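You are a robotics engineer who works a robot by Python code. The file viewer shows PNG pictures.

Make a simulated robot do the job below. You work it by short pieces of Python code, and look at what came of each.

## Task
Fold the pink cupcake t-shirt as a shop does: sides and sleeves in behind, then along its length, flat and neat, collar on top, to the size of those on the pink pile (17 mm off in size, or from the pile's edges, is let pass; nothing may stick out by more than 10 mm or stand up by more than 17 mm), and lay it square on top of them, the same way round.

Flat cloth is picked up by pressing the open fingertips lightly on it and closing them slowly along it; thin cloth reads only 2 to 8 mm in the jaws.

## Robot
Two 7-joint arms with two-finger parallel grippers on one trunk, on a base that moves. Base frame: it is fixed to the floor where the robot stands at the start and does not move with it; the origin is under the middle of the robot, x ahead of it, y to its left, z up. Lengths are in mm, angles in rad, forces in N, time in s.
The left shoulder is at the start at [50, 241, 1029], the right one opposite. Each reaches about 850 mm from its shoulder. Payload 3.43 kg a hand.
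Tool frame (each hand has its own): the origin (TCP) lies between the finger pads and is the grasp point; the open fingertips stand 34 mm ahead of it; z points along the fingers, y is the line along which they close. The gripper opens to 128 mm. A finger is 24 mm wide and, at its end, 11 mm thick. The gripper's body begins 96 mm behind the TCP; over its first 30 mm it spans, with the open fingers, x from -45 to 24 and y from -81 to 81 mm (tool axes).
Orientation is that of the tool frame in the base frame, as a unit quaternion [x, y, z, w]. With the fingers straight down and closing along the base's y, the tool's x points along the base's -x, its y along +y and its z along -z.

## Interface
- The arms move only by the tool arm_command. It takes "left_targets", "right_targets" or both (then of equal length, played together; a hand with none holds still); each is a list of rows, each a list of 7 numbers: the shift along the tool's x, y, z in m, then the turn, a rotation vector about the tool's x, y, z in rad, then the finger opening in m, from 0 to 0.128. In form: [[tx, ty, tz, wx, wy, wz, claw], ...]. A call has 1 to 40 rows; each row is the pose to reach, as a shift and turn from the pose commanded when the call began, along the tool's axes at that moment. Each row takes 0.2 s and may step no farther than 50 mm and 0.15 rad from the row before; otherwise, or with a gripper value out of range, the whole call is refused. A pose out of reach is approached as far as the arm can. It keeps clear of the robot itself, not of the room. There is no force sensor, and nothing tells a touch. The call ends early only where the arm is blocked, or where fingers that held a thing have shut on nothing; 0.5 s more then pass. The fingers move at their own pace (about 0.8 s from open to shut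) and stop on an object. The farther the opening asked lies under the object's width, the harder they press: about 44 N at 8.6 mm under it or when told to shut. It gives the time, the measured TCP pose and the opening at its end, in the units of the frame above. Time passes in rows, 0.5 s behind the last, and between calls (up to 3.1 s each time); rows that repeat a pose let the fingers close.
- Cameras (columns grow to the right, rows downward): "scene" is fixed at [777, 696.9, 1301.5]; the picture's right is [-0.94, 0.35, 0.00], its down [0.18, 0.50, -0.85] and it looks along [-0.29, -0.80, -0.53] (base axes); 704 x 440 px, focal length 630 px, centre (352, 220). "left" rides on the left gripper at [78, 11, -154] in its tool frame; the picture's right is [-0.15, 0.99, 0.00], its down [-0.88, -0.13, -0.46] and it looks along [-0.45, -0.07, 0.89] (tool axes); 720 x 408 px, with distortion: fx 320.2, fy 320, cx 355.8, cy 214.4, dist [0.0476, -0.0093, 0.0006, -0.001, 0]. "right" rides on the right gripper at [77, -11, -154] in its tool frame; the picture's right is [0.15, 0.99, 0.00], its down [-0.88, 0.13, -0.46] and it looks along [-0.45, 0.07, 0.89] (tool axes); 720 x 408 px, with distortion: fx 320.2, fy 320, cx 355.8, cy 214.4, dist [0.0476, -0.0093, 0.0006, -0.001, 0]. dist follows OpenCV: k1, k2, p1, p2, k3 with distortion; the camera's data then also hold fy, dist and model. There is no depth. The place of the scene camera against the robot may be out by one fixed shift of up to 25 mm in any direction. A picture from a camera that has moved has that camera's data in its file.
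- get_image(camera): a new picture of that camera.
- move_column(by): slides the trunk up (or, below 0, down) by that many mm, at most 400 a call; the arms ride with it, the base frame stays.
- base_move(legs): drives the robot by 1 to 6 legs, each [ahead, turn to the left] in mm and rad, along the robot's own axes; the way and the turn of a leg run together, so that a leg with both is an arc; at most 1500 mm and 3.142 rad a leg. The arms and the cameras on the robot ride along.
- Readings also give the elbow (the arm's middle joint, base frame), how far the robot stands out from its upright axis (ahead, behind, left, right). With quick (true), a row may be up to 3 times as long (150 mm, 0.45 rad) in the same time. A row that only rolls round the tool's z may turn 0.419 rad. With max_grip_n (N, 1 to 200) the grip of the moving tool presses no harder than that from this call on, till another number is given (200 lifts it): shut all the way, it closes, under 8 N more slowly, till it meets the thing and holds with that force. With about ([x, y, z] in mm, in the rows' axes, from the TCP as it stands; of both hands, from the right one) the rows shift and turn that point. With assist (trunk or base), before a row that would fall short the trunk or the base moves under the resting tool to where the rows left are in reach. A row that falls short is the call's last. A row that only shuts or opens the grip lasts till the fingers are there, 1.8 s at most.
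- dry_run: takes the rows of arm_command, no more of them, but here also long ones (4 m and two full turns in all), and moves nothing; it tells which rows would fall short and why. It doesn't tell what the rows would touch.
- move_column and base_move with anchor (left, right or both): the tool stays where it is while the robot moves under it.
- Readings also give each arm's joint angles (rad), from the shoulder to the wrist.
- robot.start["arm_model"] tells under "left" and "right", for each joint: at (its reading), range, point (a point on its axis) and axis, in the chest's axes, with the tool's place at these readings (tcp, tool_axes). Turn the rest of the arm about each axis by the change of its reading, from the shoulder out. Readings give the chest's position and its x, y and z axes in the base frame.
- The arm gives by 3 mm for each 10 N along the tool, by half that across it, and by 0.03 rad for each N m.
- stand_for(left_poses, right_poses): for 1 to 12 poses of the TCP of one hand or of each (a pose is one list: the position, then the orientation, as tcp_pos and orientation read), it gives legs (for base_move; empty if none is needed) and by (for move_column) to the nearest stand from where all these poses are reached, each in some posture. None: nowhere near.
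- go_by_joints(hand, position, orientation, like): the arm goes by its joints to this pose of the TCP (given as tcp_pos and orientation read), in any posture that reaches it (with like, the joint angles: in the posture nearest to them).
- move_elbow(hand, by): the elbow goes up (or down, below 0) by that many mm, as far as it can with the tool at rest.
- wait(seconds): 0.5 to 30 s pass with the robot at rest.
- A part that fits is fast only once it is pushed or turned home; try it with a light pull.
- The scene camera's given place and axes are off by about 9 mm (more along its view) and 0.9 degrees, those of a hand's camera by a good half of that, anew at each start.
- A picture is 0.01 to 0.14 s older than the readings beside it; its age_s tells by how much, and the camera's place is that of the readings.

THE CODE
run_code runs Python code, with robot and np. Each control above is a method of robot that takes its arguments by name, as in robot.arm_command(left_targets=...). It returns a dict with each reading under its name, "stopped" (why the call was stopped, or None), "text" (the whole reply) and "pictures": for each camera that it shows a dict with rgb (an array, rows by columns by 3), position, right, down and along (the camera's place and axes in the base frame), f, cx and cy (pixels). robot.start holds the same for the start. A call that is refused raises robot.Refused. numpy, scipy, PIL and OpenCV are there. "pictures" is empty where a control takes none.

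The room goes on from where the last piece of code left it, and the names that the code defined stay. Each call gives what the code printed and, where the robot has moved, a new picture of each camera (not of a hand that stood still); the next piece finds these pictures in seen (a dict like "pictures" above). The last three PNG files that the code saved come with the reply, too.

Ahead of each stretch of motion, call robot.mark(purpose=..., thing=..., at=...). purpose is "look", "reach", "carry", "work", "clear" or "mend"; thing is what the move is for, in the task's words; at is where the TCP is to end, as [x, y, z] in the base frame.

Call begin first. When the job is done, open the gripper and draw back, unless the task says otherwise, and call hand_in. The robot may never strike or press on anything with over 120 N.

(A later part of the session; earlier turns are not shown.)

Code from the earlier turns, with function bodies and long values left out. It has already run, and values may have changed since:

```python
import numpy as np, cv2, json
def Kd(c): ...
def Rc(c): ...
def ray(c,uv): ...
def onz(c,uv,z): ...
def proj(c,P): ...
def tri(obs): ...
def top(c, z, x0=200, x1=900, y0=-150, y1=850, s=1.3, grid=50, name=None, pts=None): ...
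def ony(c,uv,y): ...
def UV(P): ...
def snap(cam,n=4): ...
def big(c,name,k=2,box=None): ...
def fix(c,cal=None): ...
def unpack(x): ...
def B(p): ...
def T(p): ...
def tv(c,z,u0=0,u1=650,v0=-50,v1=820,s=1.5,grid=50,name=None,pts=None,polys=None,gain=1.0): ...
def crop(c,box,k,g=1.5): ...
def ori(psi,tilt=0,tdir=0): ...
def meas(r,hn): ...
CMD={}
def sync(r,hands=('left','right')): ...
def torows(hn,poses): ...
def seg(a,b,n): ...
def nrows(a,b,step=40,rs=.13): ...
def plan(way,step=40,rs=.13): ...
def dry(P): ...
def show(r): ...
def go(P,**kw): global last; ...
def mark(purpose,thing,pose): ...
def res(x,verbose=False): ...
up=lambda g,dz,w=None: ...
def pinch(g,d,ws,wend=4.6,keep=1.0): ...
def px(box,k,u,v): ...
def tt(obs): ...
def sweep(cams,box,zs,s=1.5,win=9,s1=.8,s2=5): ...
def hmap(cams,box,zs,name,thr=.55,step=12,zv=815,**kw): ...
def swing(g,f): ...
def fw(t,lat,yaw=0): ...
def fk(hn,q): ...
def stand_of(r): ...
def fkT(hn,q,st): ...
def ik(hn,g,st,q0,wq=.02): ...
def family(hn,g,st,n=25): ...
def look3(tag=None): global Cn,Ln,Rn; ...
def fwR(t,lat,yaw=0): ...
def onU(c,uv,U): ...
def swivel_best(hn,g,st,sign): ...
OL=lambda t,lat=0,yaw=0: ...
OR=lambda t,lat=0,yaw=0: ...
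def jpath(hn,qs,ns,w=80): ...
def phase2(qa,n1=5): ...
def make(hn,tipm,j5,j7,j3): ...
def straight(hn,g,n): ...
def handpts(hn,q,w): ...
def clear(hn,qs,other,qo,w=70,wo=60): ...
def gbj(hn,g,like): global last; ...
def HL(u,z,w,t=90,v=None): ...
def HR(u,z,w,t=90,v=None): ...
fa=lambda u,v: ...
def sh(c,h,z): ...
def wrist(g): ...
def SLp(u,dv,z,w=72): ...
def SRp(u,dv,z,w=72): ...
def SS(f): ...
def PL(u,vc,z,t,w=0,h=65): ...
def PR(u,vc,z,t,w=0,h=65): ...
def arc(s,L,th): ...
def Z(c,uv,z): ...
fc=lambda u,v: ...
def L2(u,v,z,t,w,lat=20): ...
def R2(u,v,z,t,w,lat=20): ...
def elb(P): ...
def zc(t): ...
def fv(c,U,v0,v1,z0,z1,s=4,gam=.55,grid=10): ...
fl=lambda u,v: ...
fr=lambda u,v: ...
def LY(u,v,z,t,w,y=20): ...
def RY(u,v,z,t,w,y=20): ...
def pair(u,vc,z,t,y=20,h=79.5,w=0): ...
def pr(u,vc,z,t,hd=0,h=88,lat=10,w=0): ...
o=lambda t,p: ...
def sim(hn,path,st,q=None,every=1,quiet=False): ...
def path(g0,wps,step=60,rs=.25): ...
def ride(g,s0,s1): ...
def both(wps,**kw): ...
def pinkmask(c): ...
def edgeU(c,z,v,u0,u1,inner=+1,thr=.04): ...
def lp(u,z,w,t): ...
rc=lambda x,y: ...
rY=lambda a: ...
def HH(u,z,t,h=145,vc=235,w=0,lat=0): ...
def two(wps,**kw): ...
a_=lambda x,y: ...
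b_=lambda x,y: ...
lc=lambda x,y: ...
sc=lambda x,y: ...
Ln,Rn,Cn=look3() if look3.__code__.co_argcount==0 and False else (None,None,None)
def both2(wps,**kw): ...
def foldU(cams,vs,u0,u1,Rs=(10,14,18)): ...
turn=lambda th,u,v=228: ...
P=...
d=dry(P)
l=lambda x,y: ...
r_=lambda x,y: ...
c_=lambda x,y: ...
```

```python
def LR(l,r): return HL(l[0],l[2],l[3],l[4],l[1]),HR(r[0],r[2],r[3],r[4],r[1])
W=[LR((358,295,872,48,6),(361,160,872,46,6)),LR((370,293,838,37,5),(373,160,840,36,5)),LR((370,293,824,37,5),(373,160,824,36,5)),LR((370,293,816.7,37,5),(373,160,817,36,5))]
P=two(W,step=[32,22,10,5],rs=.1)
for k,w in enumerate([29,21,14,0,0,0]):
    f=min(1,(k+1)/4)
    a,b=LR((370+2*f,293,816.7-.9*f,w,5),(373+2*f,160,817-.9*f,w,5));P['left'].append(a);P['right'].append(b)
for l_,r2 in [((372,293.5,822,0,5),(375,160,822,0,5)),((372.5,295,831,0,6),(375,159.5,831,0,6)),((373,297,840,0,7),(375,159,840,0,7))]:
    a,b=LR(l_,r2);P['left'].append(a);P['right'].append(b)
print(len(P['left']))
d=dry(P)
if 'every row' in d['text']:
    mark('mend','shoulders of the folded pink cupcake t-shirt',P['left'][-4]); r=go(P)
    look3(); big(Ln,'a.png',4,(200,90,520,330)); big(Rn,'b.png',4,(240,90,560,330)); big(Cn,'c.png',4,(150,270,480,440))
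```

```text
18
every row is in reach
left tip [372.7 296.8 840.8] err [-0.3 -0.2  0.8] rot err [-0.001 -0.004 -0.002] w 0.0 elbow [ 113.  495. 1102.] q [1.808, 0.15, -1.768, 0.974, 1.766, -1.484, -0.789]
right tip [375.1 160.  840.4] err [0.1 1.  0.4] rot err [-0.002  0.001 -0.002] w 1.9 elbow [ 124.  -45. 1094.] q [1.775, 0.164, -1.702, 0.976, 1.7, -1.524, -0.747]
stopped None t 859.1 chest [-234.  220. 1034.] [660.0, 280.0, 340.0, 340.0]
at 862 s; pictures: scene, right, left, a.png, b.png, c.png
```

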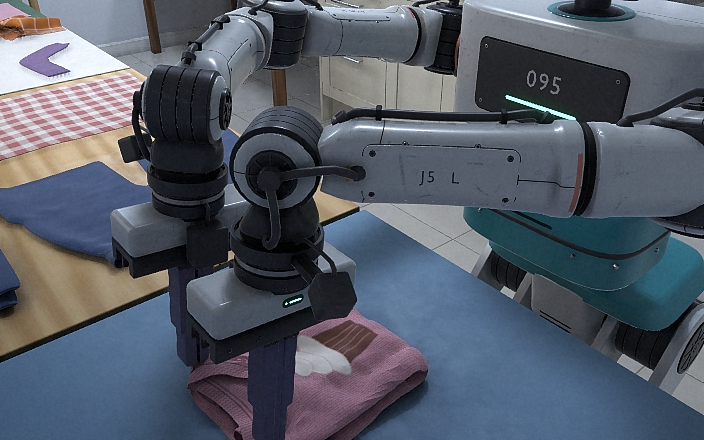

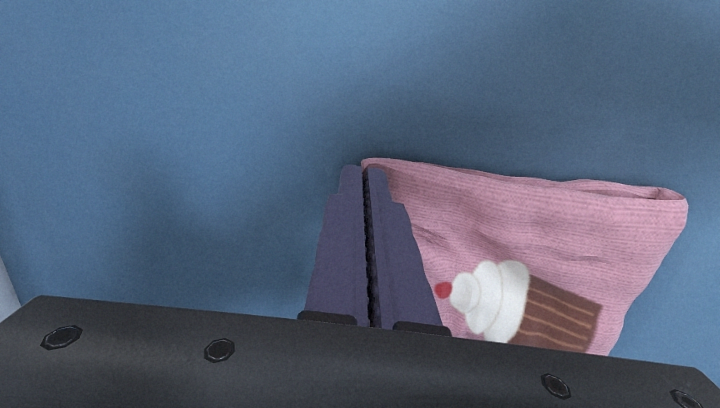

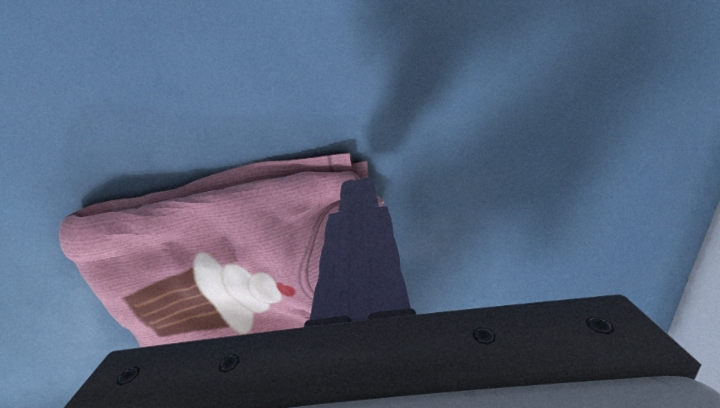

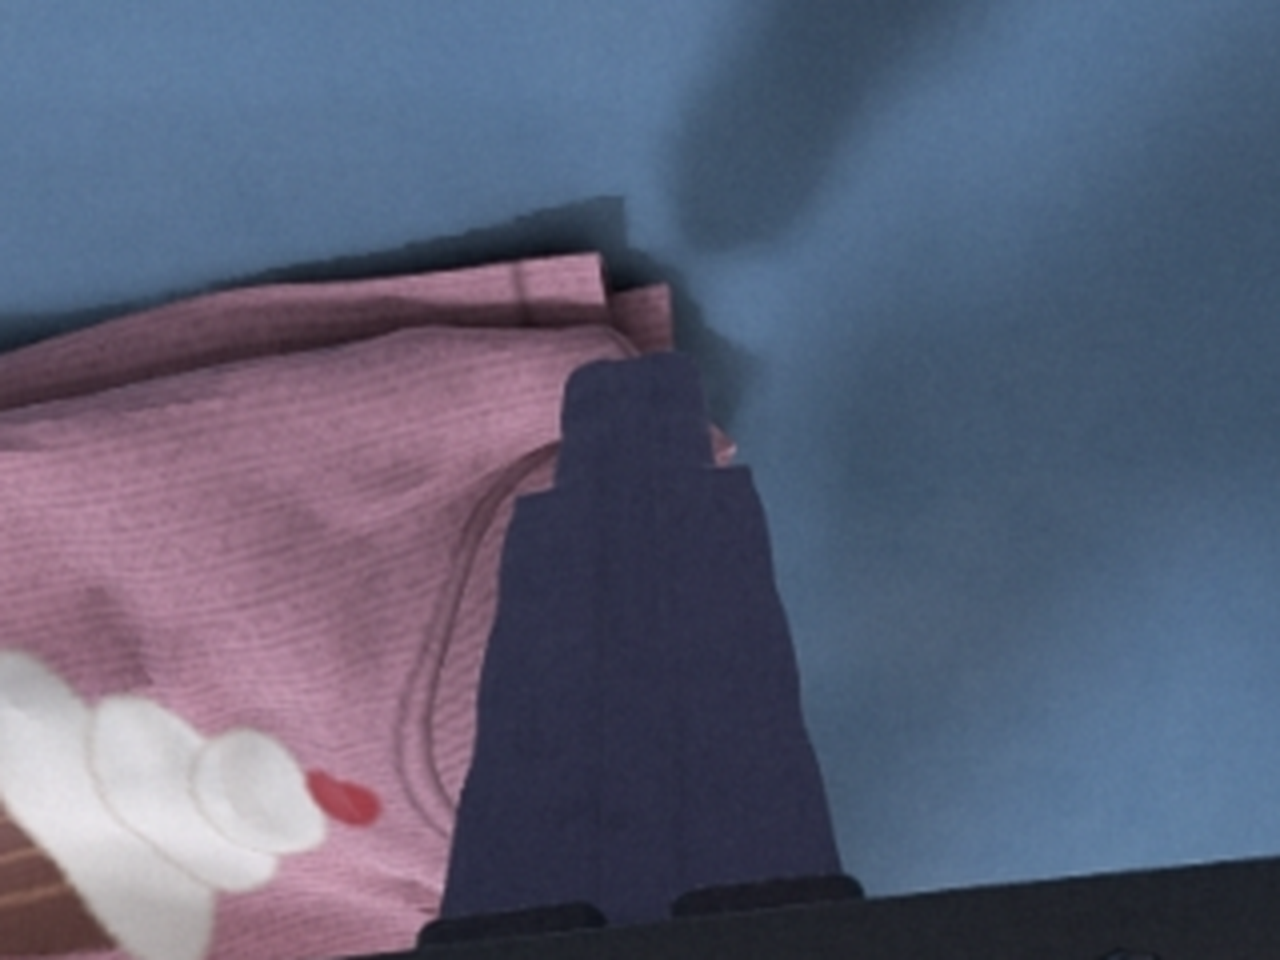

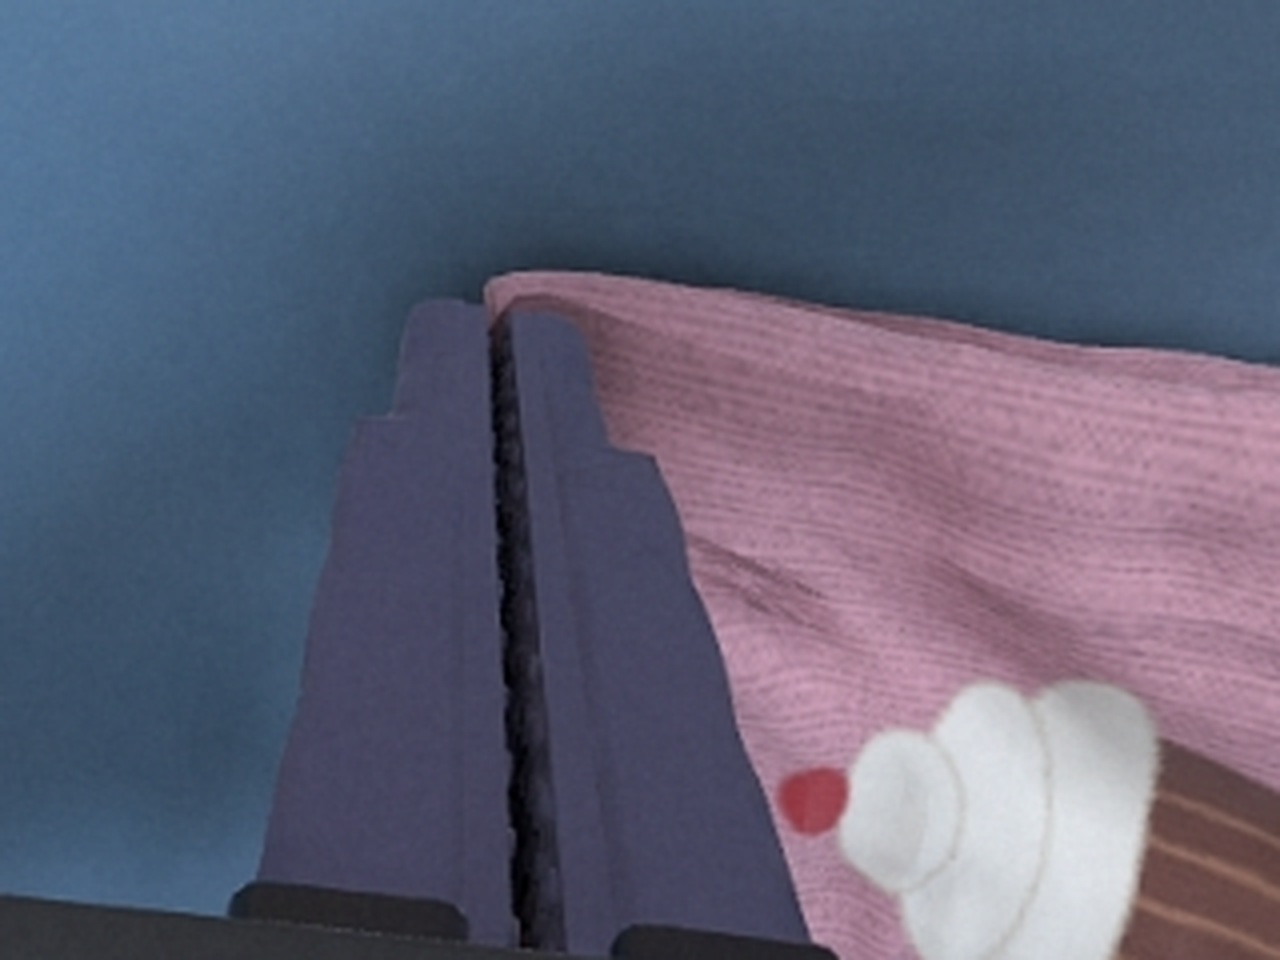

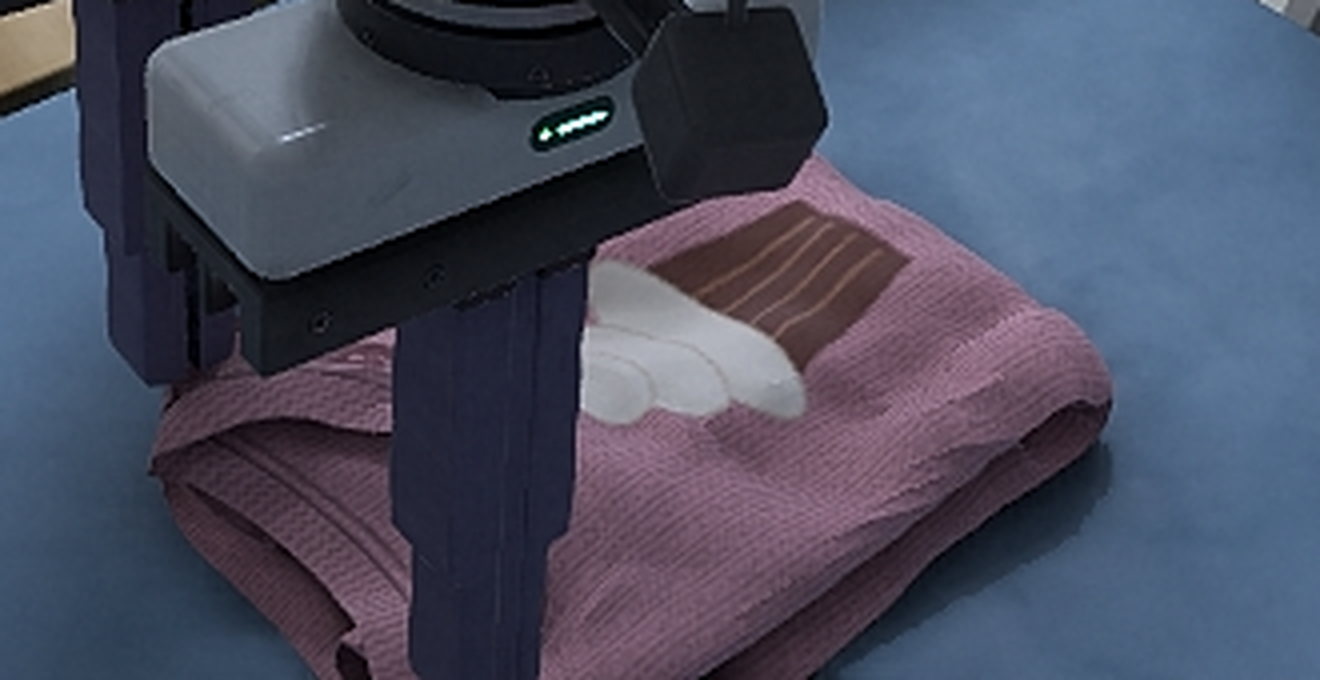

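```python
Lw=[HL(370,836,30,6,297),HL(369,828,44,5,297),HL(369,820,44,5,297),HL(369,814.4,44,5,297)]
for k,w in enumerate([36,28,20,13,0,0,0]):
    f=min(1,(k+1)/5); Lw.append(HL(369-1*f,814.4-1.9*f,w,5,297))
Lw+=[HL(368,819,0,5,297),HL(368.5,829,0,6,298),HL(369,839,0,7,299)]
P={'left':Lw}
d=dry(P)
if 'every row' in d['text']:
    mark('mend','left shoulder of the folded pink cupcake t-shirt',P['left'][-4]); r=go(P)
    look3(); big(Ln,'a.png',4,(200,90,520,330)); big(Cn,'c.png',4,(150,270,480,440))
```

```text
every row is in reach
left tip [369.5 299.3 839.5] err [0.5 0.3 0.5] rot err [ 0.    -0.003 -0.   ] w 0.0 elbow [ 111.  500. 1104.] q [1.815, 0.166, -1.778, 1.0, 1.775, -1.477, -0.777]
right tip [374.9 160.1 840. ] err [-0.1  1.1  0. ] rot err [-0.003  0.002 -0.   ] w 1.9 elbow [ 124.  -45. 1093.] q [1.777, 0.162, -1.702, 0.976, 1.702, -1.525, -0.749]
stopped None t 875.9 chest [-234.  220. 1033.] [660.0, 280.0, 340.0, 340.0]
at 876 s; pictures: scene, left, a.png, c.png
```

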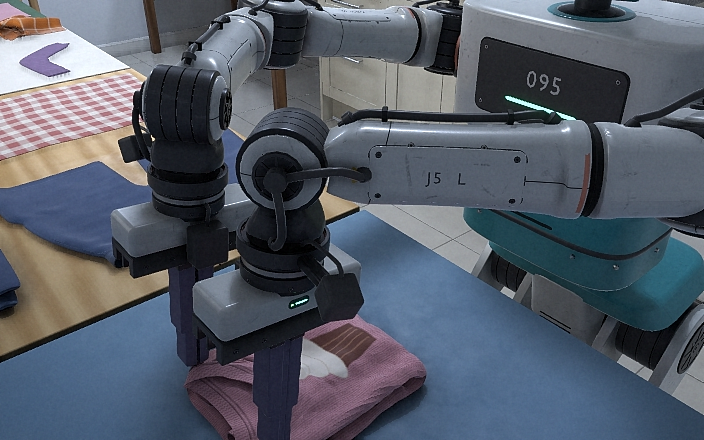

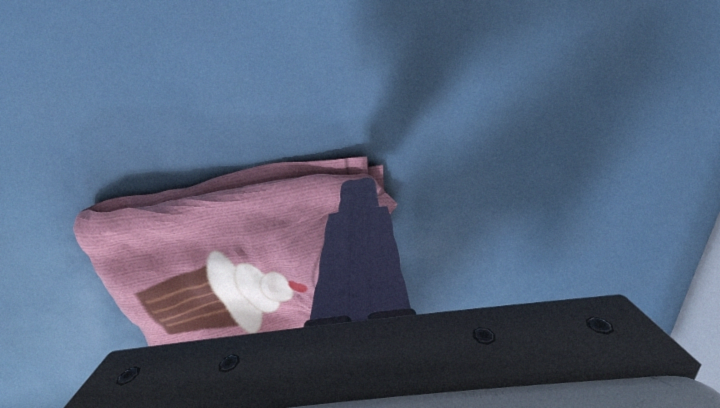

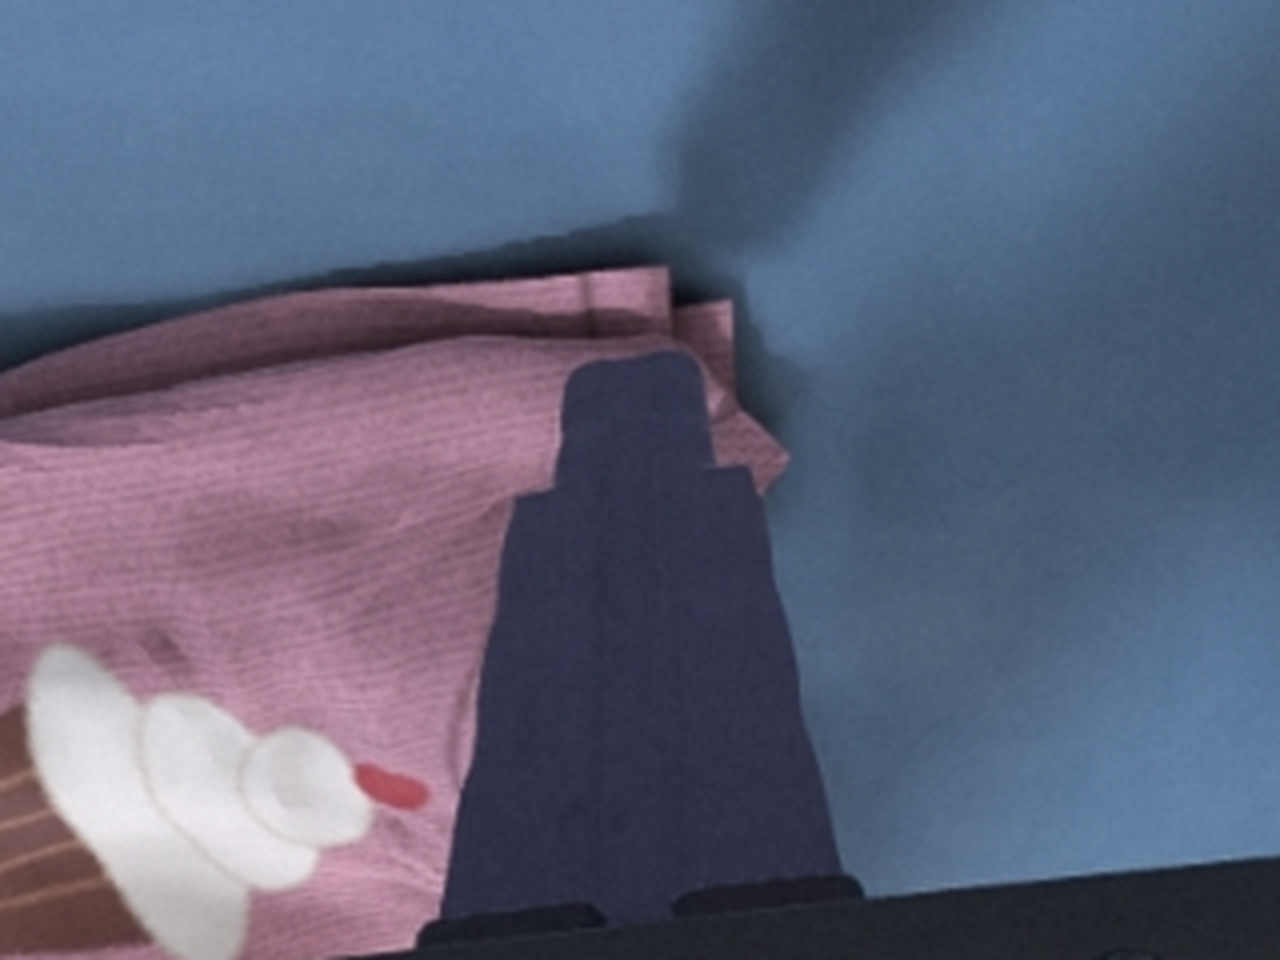

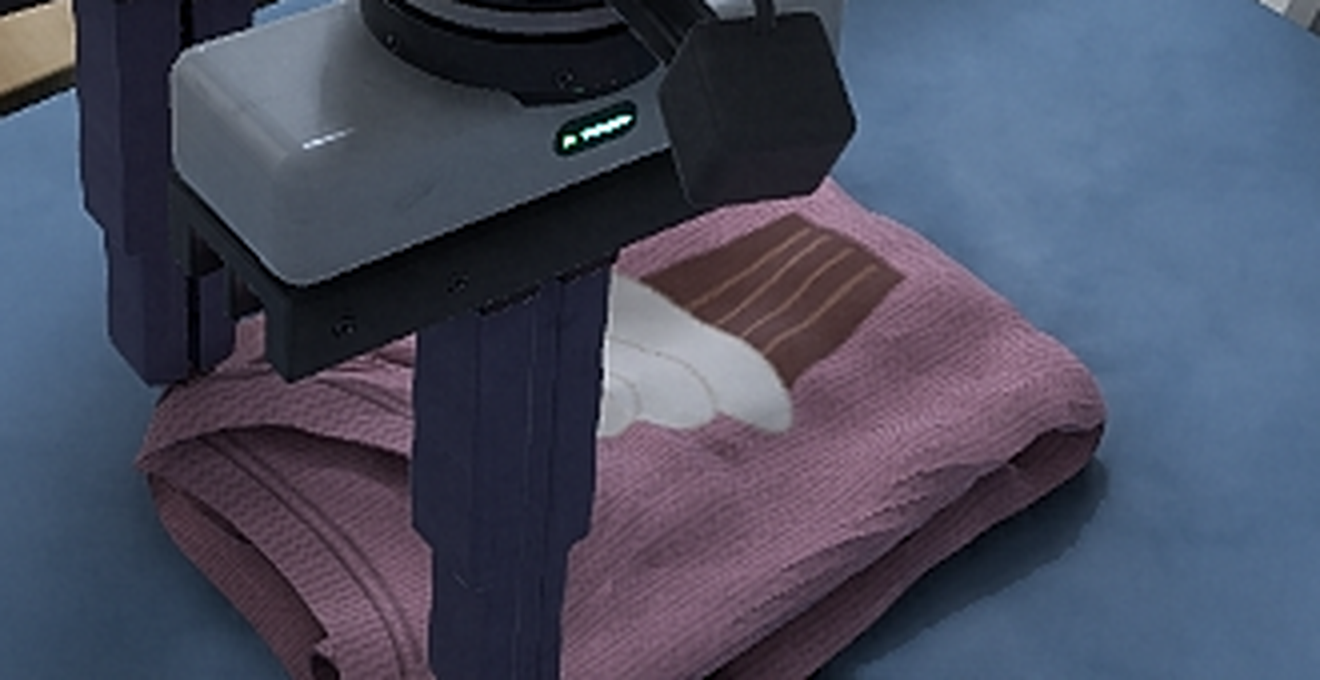

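```python
A_L=Ln
RB=ori(180,13.5,-62)
P=plan({'left':[(np.array([376,305,858.]),ori(120,13,-62),30),(np.array([384,286,862.]),RB,40)]},step=20,rs=.14)
d=dry(P)
if 'every row' in d['text']:
    mark('mend','collar of the folded pink cupcake t-shirt',(np.array([384,284,820.]),RB,26)); r=go(P)
    look3(); big(Ln,'a.png',4,(220,70,540,320)); tv(Ln,822,300,430,220,350,s=7,grid=10,name='b.png'); tv(A_L,822,300,430,220,350,s=7,grid=10,name='c.png')
```

```text
every row is in reach
left tip [383.9 285.7 862. ] err [-0.1 -0.3  0. ] rot err [-0.    -0.002 -0.   ] w 40.1 elbow [ 108.  514. 1108.] q [1.831, 0.213, -1.775, 0.929, 1.957, -1.389, 0.668]
right tip [375.  160.3 840.1] err [-0.   1.3  0.1] rot err [-0.003  0.002 -0.   ] w 1.9 elbow [ 124.  -45. 1093.] q [1.777, 0.162, -1.7, 0.976, 1.702, -1.525, -0.749]
stopped None t 879.1 chest [-234.  220. 1033.] [660.0, 280.0, 360.0, 340.0]
at 879 s; pictures: scene, left, a.png, b.png, c.png
```

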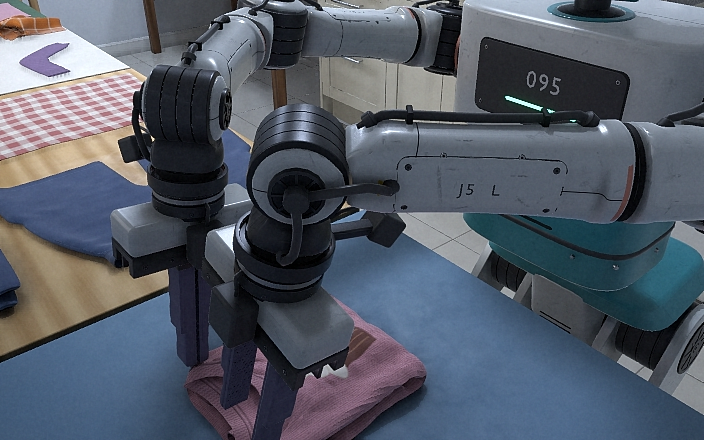

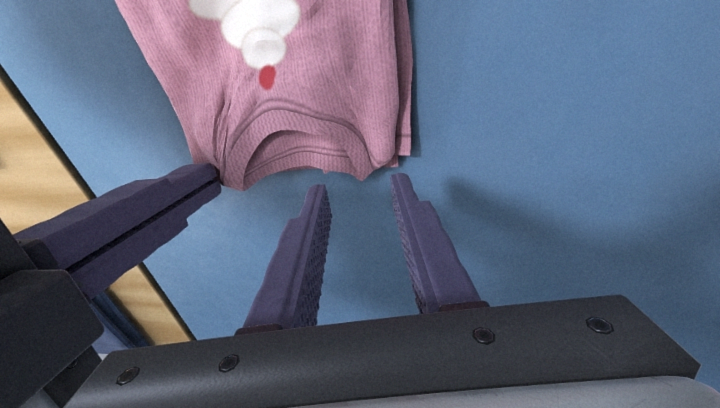

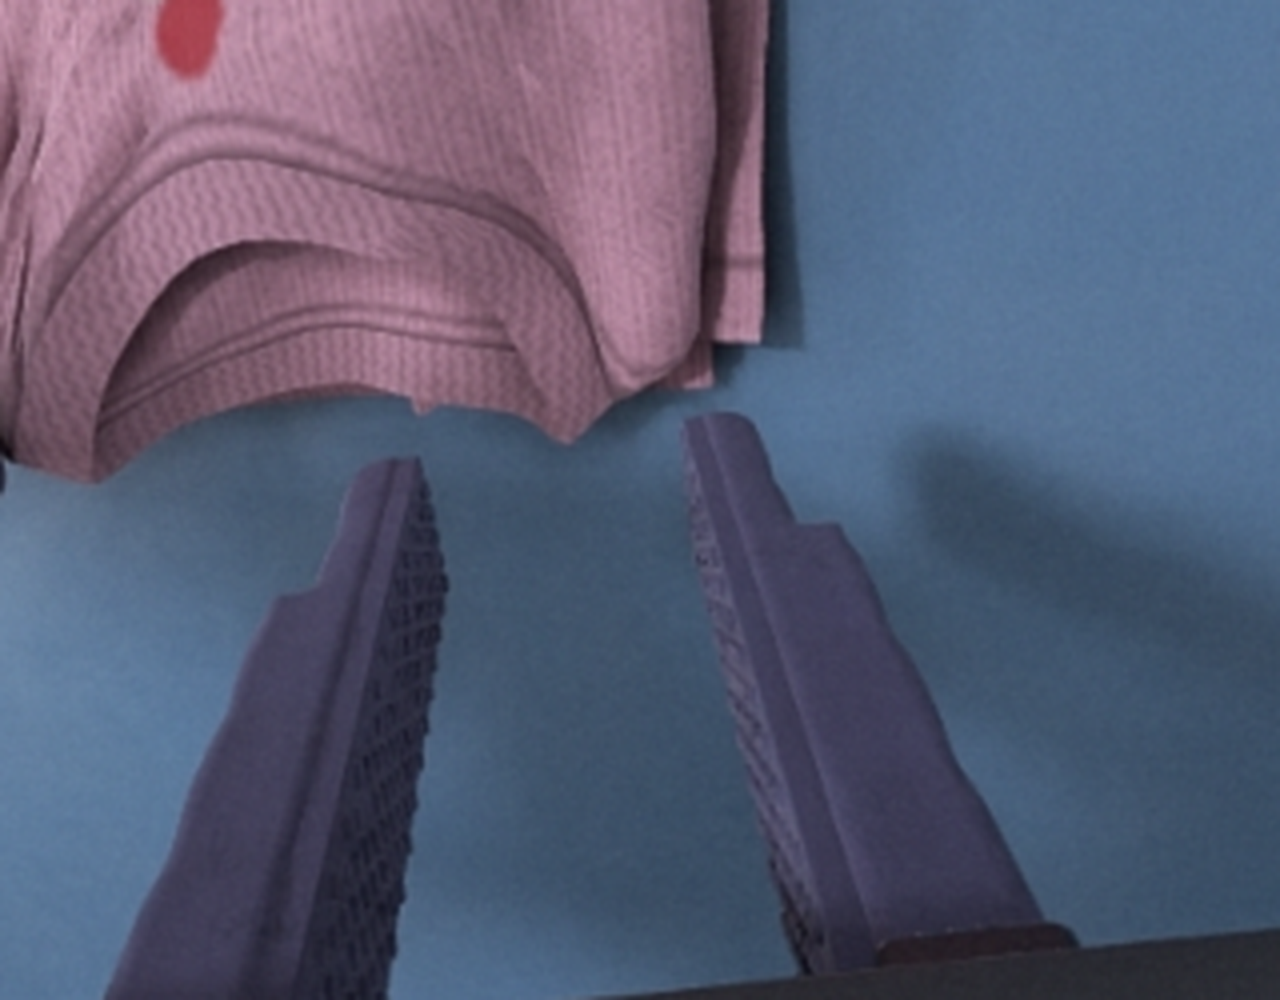

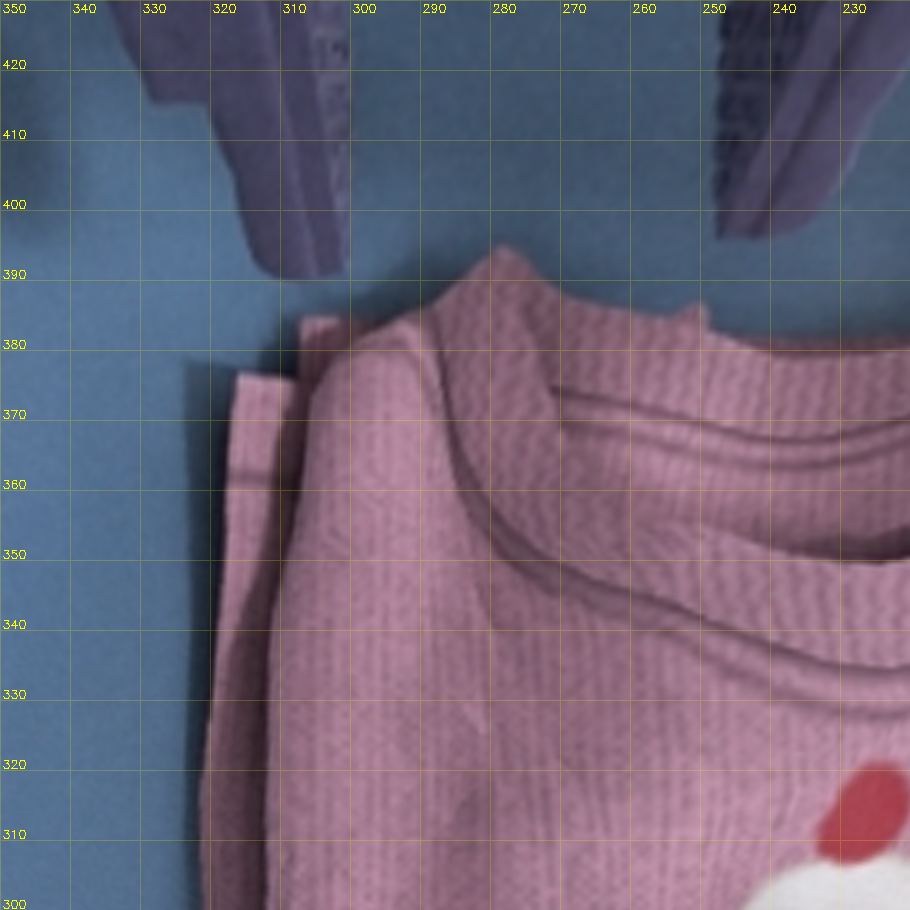

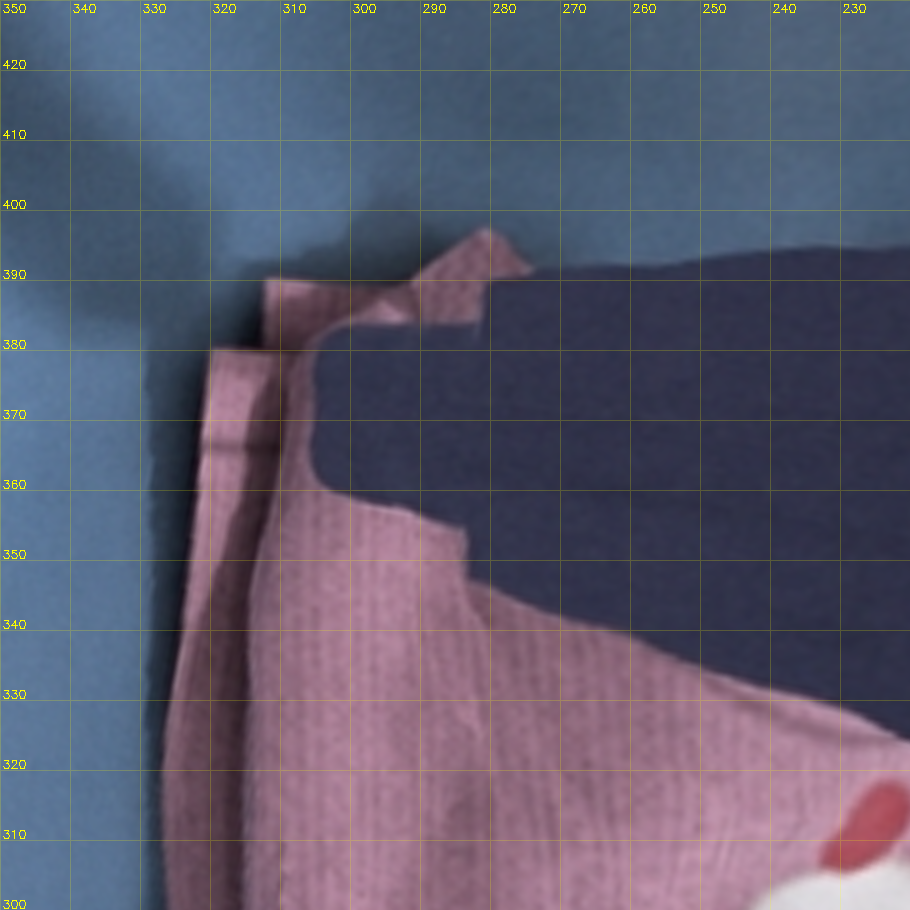

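```python
def fromtv(c,u,v,z=822): return proj(fix(c),B(np.array([[u,v,z]],float)))[0]
def t2(a,b): return tt([(Ln,fromtv(Ln,*a)),(A_L,fromtv(A_L,*b))])
print('tip',t2((395,278.3),(397.4,280.3)))
print('front hem',t2((376.6,316),(380.3,319.7)))
print('back hem',t2((384.7,307),(390.2,312.2)))
print('shoulder/band',t2((384.2,292.5),(387,295.5)))
print('cherry',t2((314,227),(311.5,225.5)))
print(T(fix(Ln)['position']),T(fix(A_L)['position']))
hmap([Ln,A_L],(250,420,200,340),np.arange(798,850,.5),'a.png',zv=822,step=10)
```

```text
tip (array([399. , 276.5, 814.5]), [[0.1, -0.1], [0.1, 0.1]])
front hem (array([382.1, 315.4, 809.3]), [[0.5, -0.4], [0.5, 0.5]])
back hem (array([393.7, 305.1, 803. ]), [[0.5, -0.5], [0.5, 0.5]])
shoulder/band (array([388.7, 291. , 812.3]), [[0.4, -0.3], [0.4, 0.4]])
cherry (array([312.9, 230.3, 828.4]), [[0.1, -0.1], [0.1, 0.1]])
[ 279.66852739  332.90266106 1035.23050814] [ 356.10922847  383.72578588 1028.69679945]
at 879 s; pictures: a.png
```

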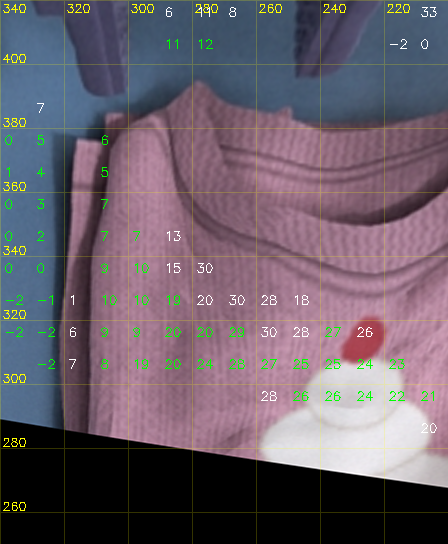

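```python
yd=RB.apply([0,1,0]); yd=yd*np.sign(yd[1]); print(yd)
g0=(np.array([380,277,816.3]),RB,30)
Lw=path(CMD['left'],[(g0[0]+[0,1,22],RB,30)],20,.1)+[up(g0,12),up(g0,5),g0]
Lw+=pinch(g0,yd,[23,16,10,0,0,0],wend=3)
p=Lw[-1][0]
Lw+=[(p+[0,0,7],RB,0),(p+[0,1,16],RB,0),(p+[1,2,25],RB,0)]
P={'left':Lw}
d=dry(P)
if 'every row' in d['text']:
    mark('mend','collar of the folded pink cupcake t-shirt',P['left'][-4]); r=go(P)
    look3(); big(Ln,'a.png',3,(120,0,540,320)); big(Cn,'c.png',4,(150,270,480,440))
```

```text
[ 0.01145319  0.97845969 -0.20612002]
every row is in reach
left tip [381.3 291.4 838.9] err [ 0.1 -0.8  0.3] rot err [-0.002 -0.002 -0.002] w 2.0 elbow [ 108.  524. 1103.] q [1.815, 0.244, -1.822, 0.988, 1.967, -1.326, 0.675]
right tip [375.  160.3 840. ] err [-0.   1.3  0. ] rot err [-0.003  0.002 -0.   ] w 1.9 elbow [ 124.  -45. 1094.] q [1.775, 0.162, -1.702, 0.976, 1.7, -1.524, -0.747]
stopped None t 882.4 chest [-234.  220. 1034.] [660.0, 280.0, 370.0, 340.0]
at 887 s; pictures: scene, left, a.png, c.png
```

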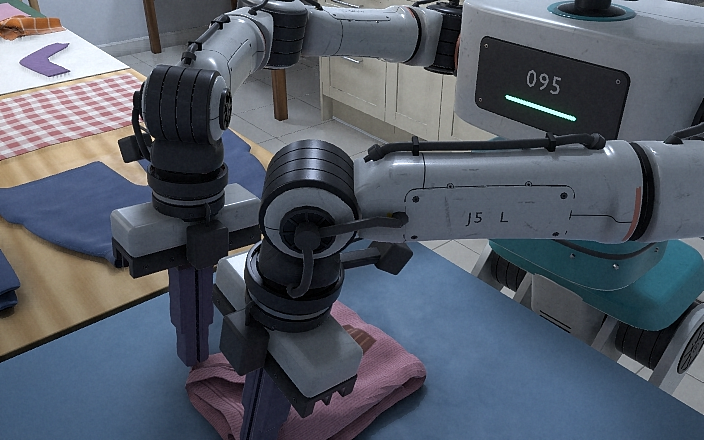

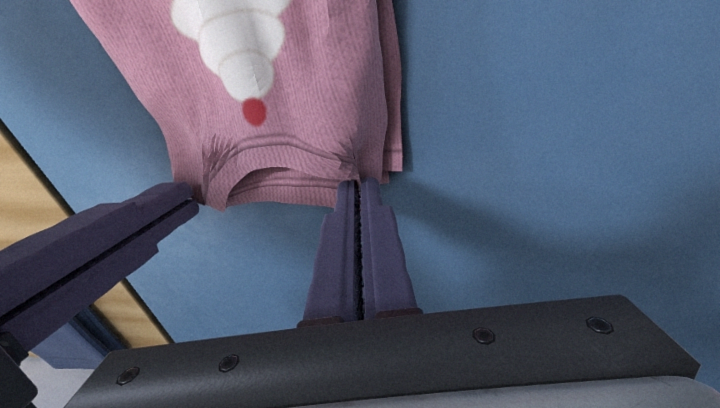

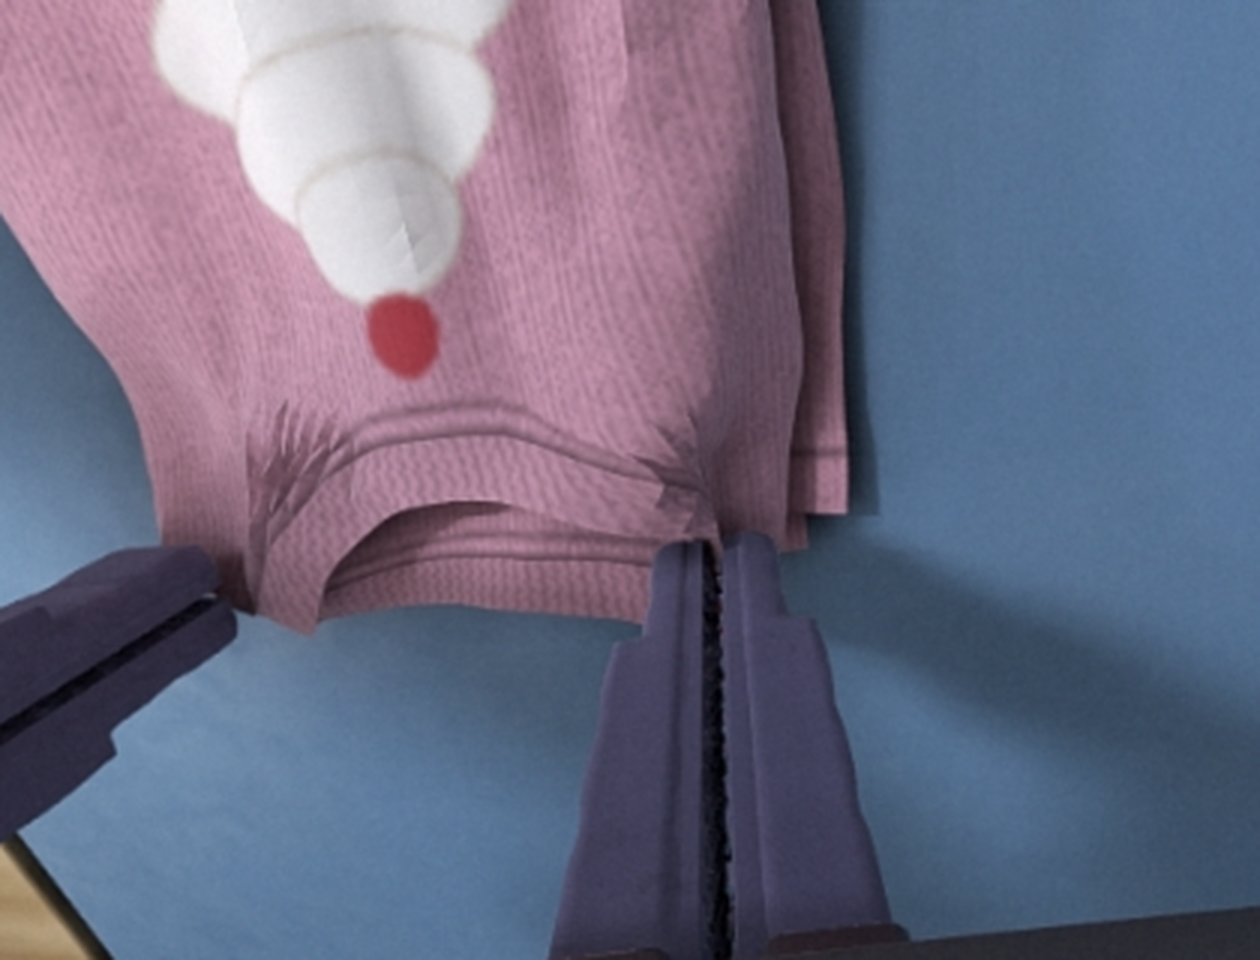

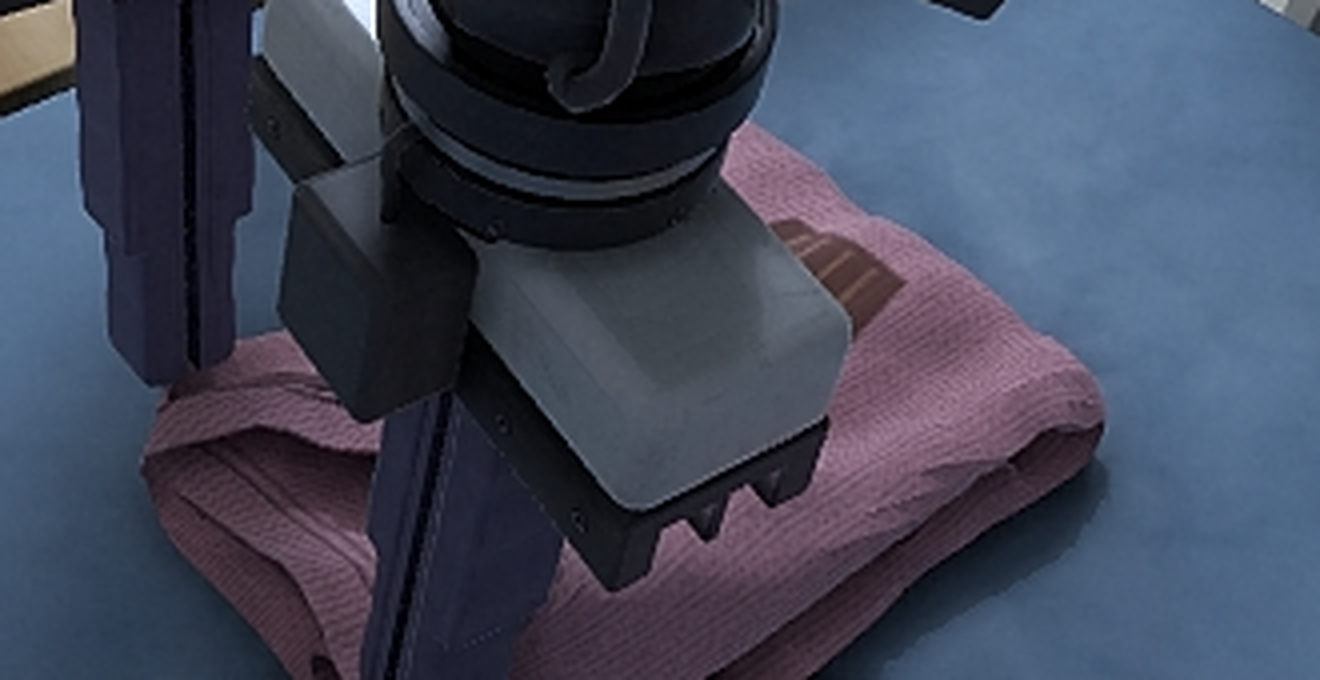

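```python
RB2=ori(180,14.5,-54)
P=plan({'left':[(np.array([386,293.5,857.]),RB,0),(np.array([399,295,853.]),RB2,0)],'right':[HR(380,858,0,8,158),HR(394,854,0,9,156)]},step=7,rs=.1)
d=dry(P)
if 'every row' in d['text']:
    mark('mend','top half of the folded pink cupcake t-shirt',P['left'][-1]); r=go(P)
    look3(); tv(Ln,808,240,450,120,350,s=4,grid=10,name='a.png'); tv(Rn,812,160,450,110,350,s=3.2,grid=10,name='b.png'); big(Cn,'c.png',4,(150,270,480,440))
```

```text
every row is in reach
left tip [399.2 294.9 853.8] err [ 0.2 -0.1  0.8] rot err [ 0.    -0.002 -0.004] w 2.0 elbow [ 108.  515. 1105.] q [1.82, 0.218, -1.803, 0.911, 1.946, -1.34, 0.635]
right tip [393.9 156.  854.9] err [-0.1 -0.   0.9] rot err [ 0.001 -0.001  0.001] w 1.9 elbow [ 124.  -39. 1097.] q [1.784, 0.143, -1.684, 0.901, 1.681, -1.524, -0.801]
stopped None t 893.6 chest [-234.  220. 1034.] [670.0, 280.0, 360.0, 330.0]
at 898 s; pictures: scene, right, left, a.png, b.png, c.png
```

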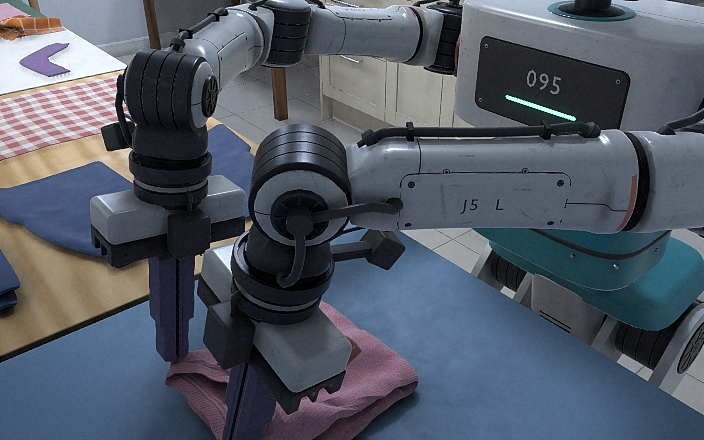

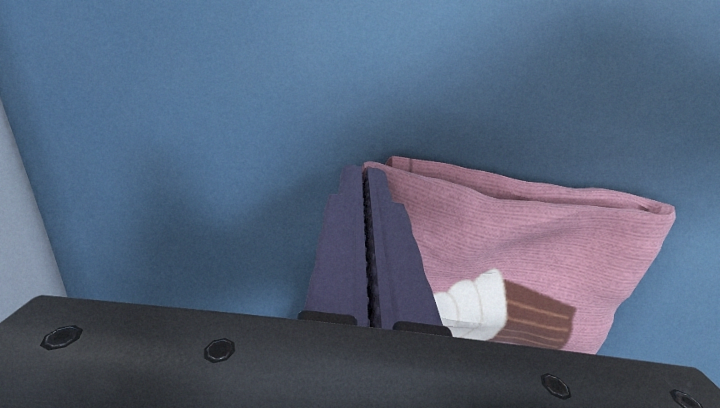

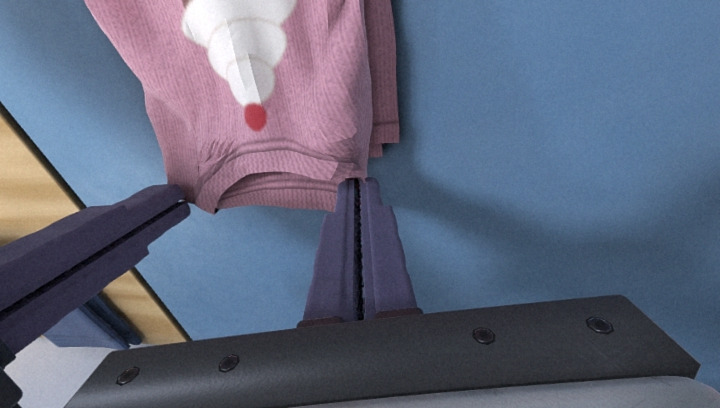

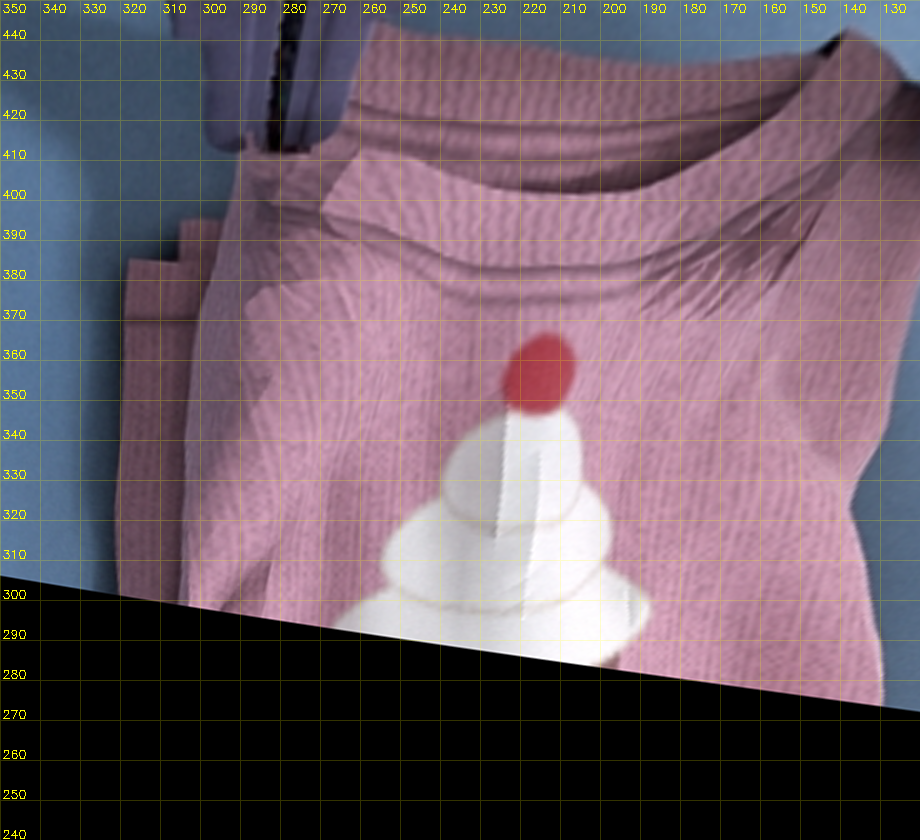

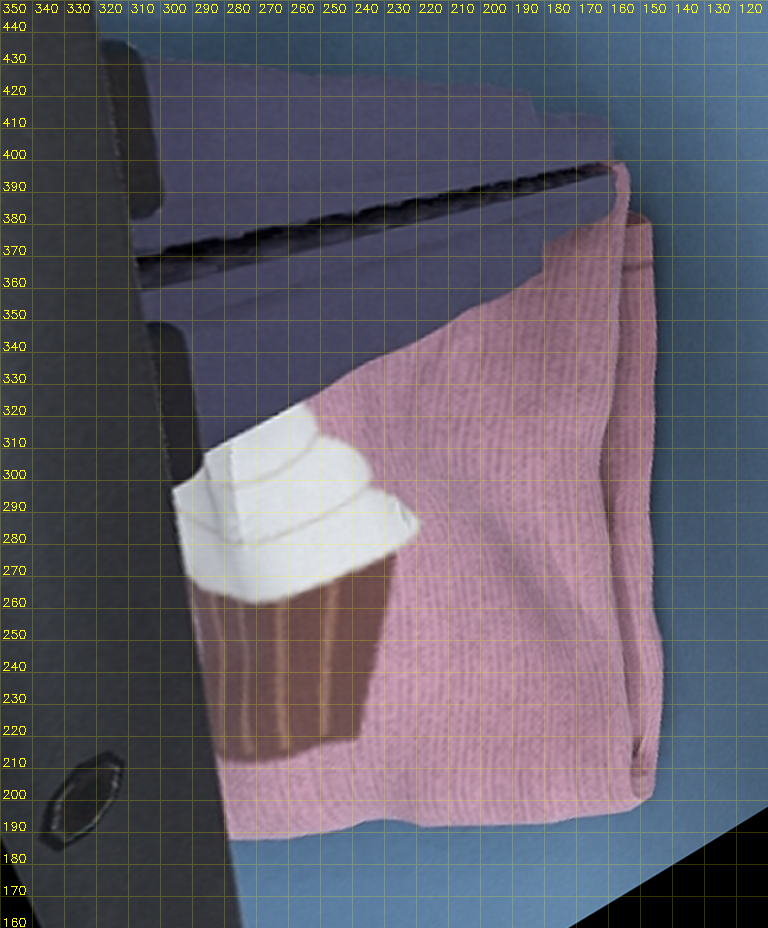

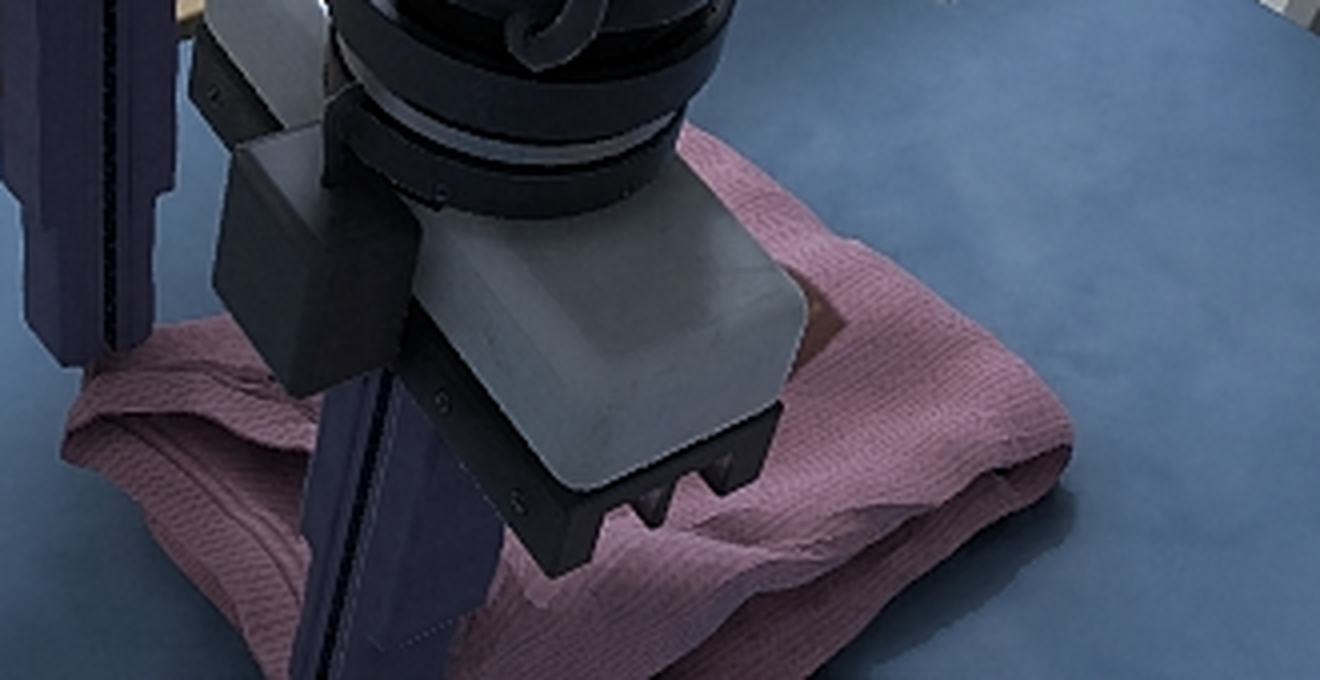

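```python
P=plan({'left':[(np.array([402,298,838.]),RB2,0),(np.array([403,298,821.]),RB2,0)],'right':[HR(398,838,0,9,154),HR(400,822,0,9,154)]},step=7,rs=.1)
d=dry(P)
if 'every row' in d['text']:
    mark('mend','top half of the folded pink cupcake t-shirt',P['left'][-1]); r=go(P)
    look3(); tv(Ln,818,240,450,120,350,s=4,grid=10,name='a.png'); tv(Rn,818,160,450,110,350,s=3.2,grid=10,name='b.png'); big(Cn,'c.png',4,(150,270,480,440))
```

```text
every row is in reach
left tip [403.4 297.8 821.6] err [ 0.4 -0.2  0.6] rot err [ 0.    -0.002 -0.004] w 2.0 elbow [ 112.  517. 1088.] q [1.765, 0.223, -1.808, 0.913, 1.916, -1.293, 0.627]
right tip [399.3 154.3 822.9] err [-0.7  0.3  0.9] rot err [0.002 0.002 0.001] w 1.9 elbow [ 126.  -38. 1084.] q [1.747, 0.14, -1.733, 0.894, 1.686, -1.461, -0.806]
stopped None t 904.6 chest [-234.  220. 1033.] [680.0, 280.0, 360.0, 330.0]
at 906 s; pictures: scene, right, left, a.png, b.png, c.png
```

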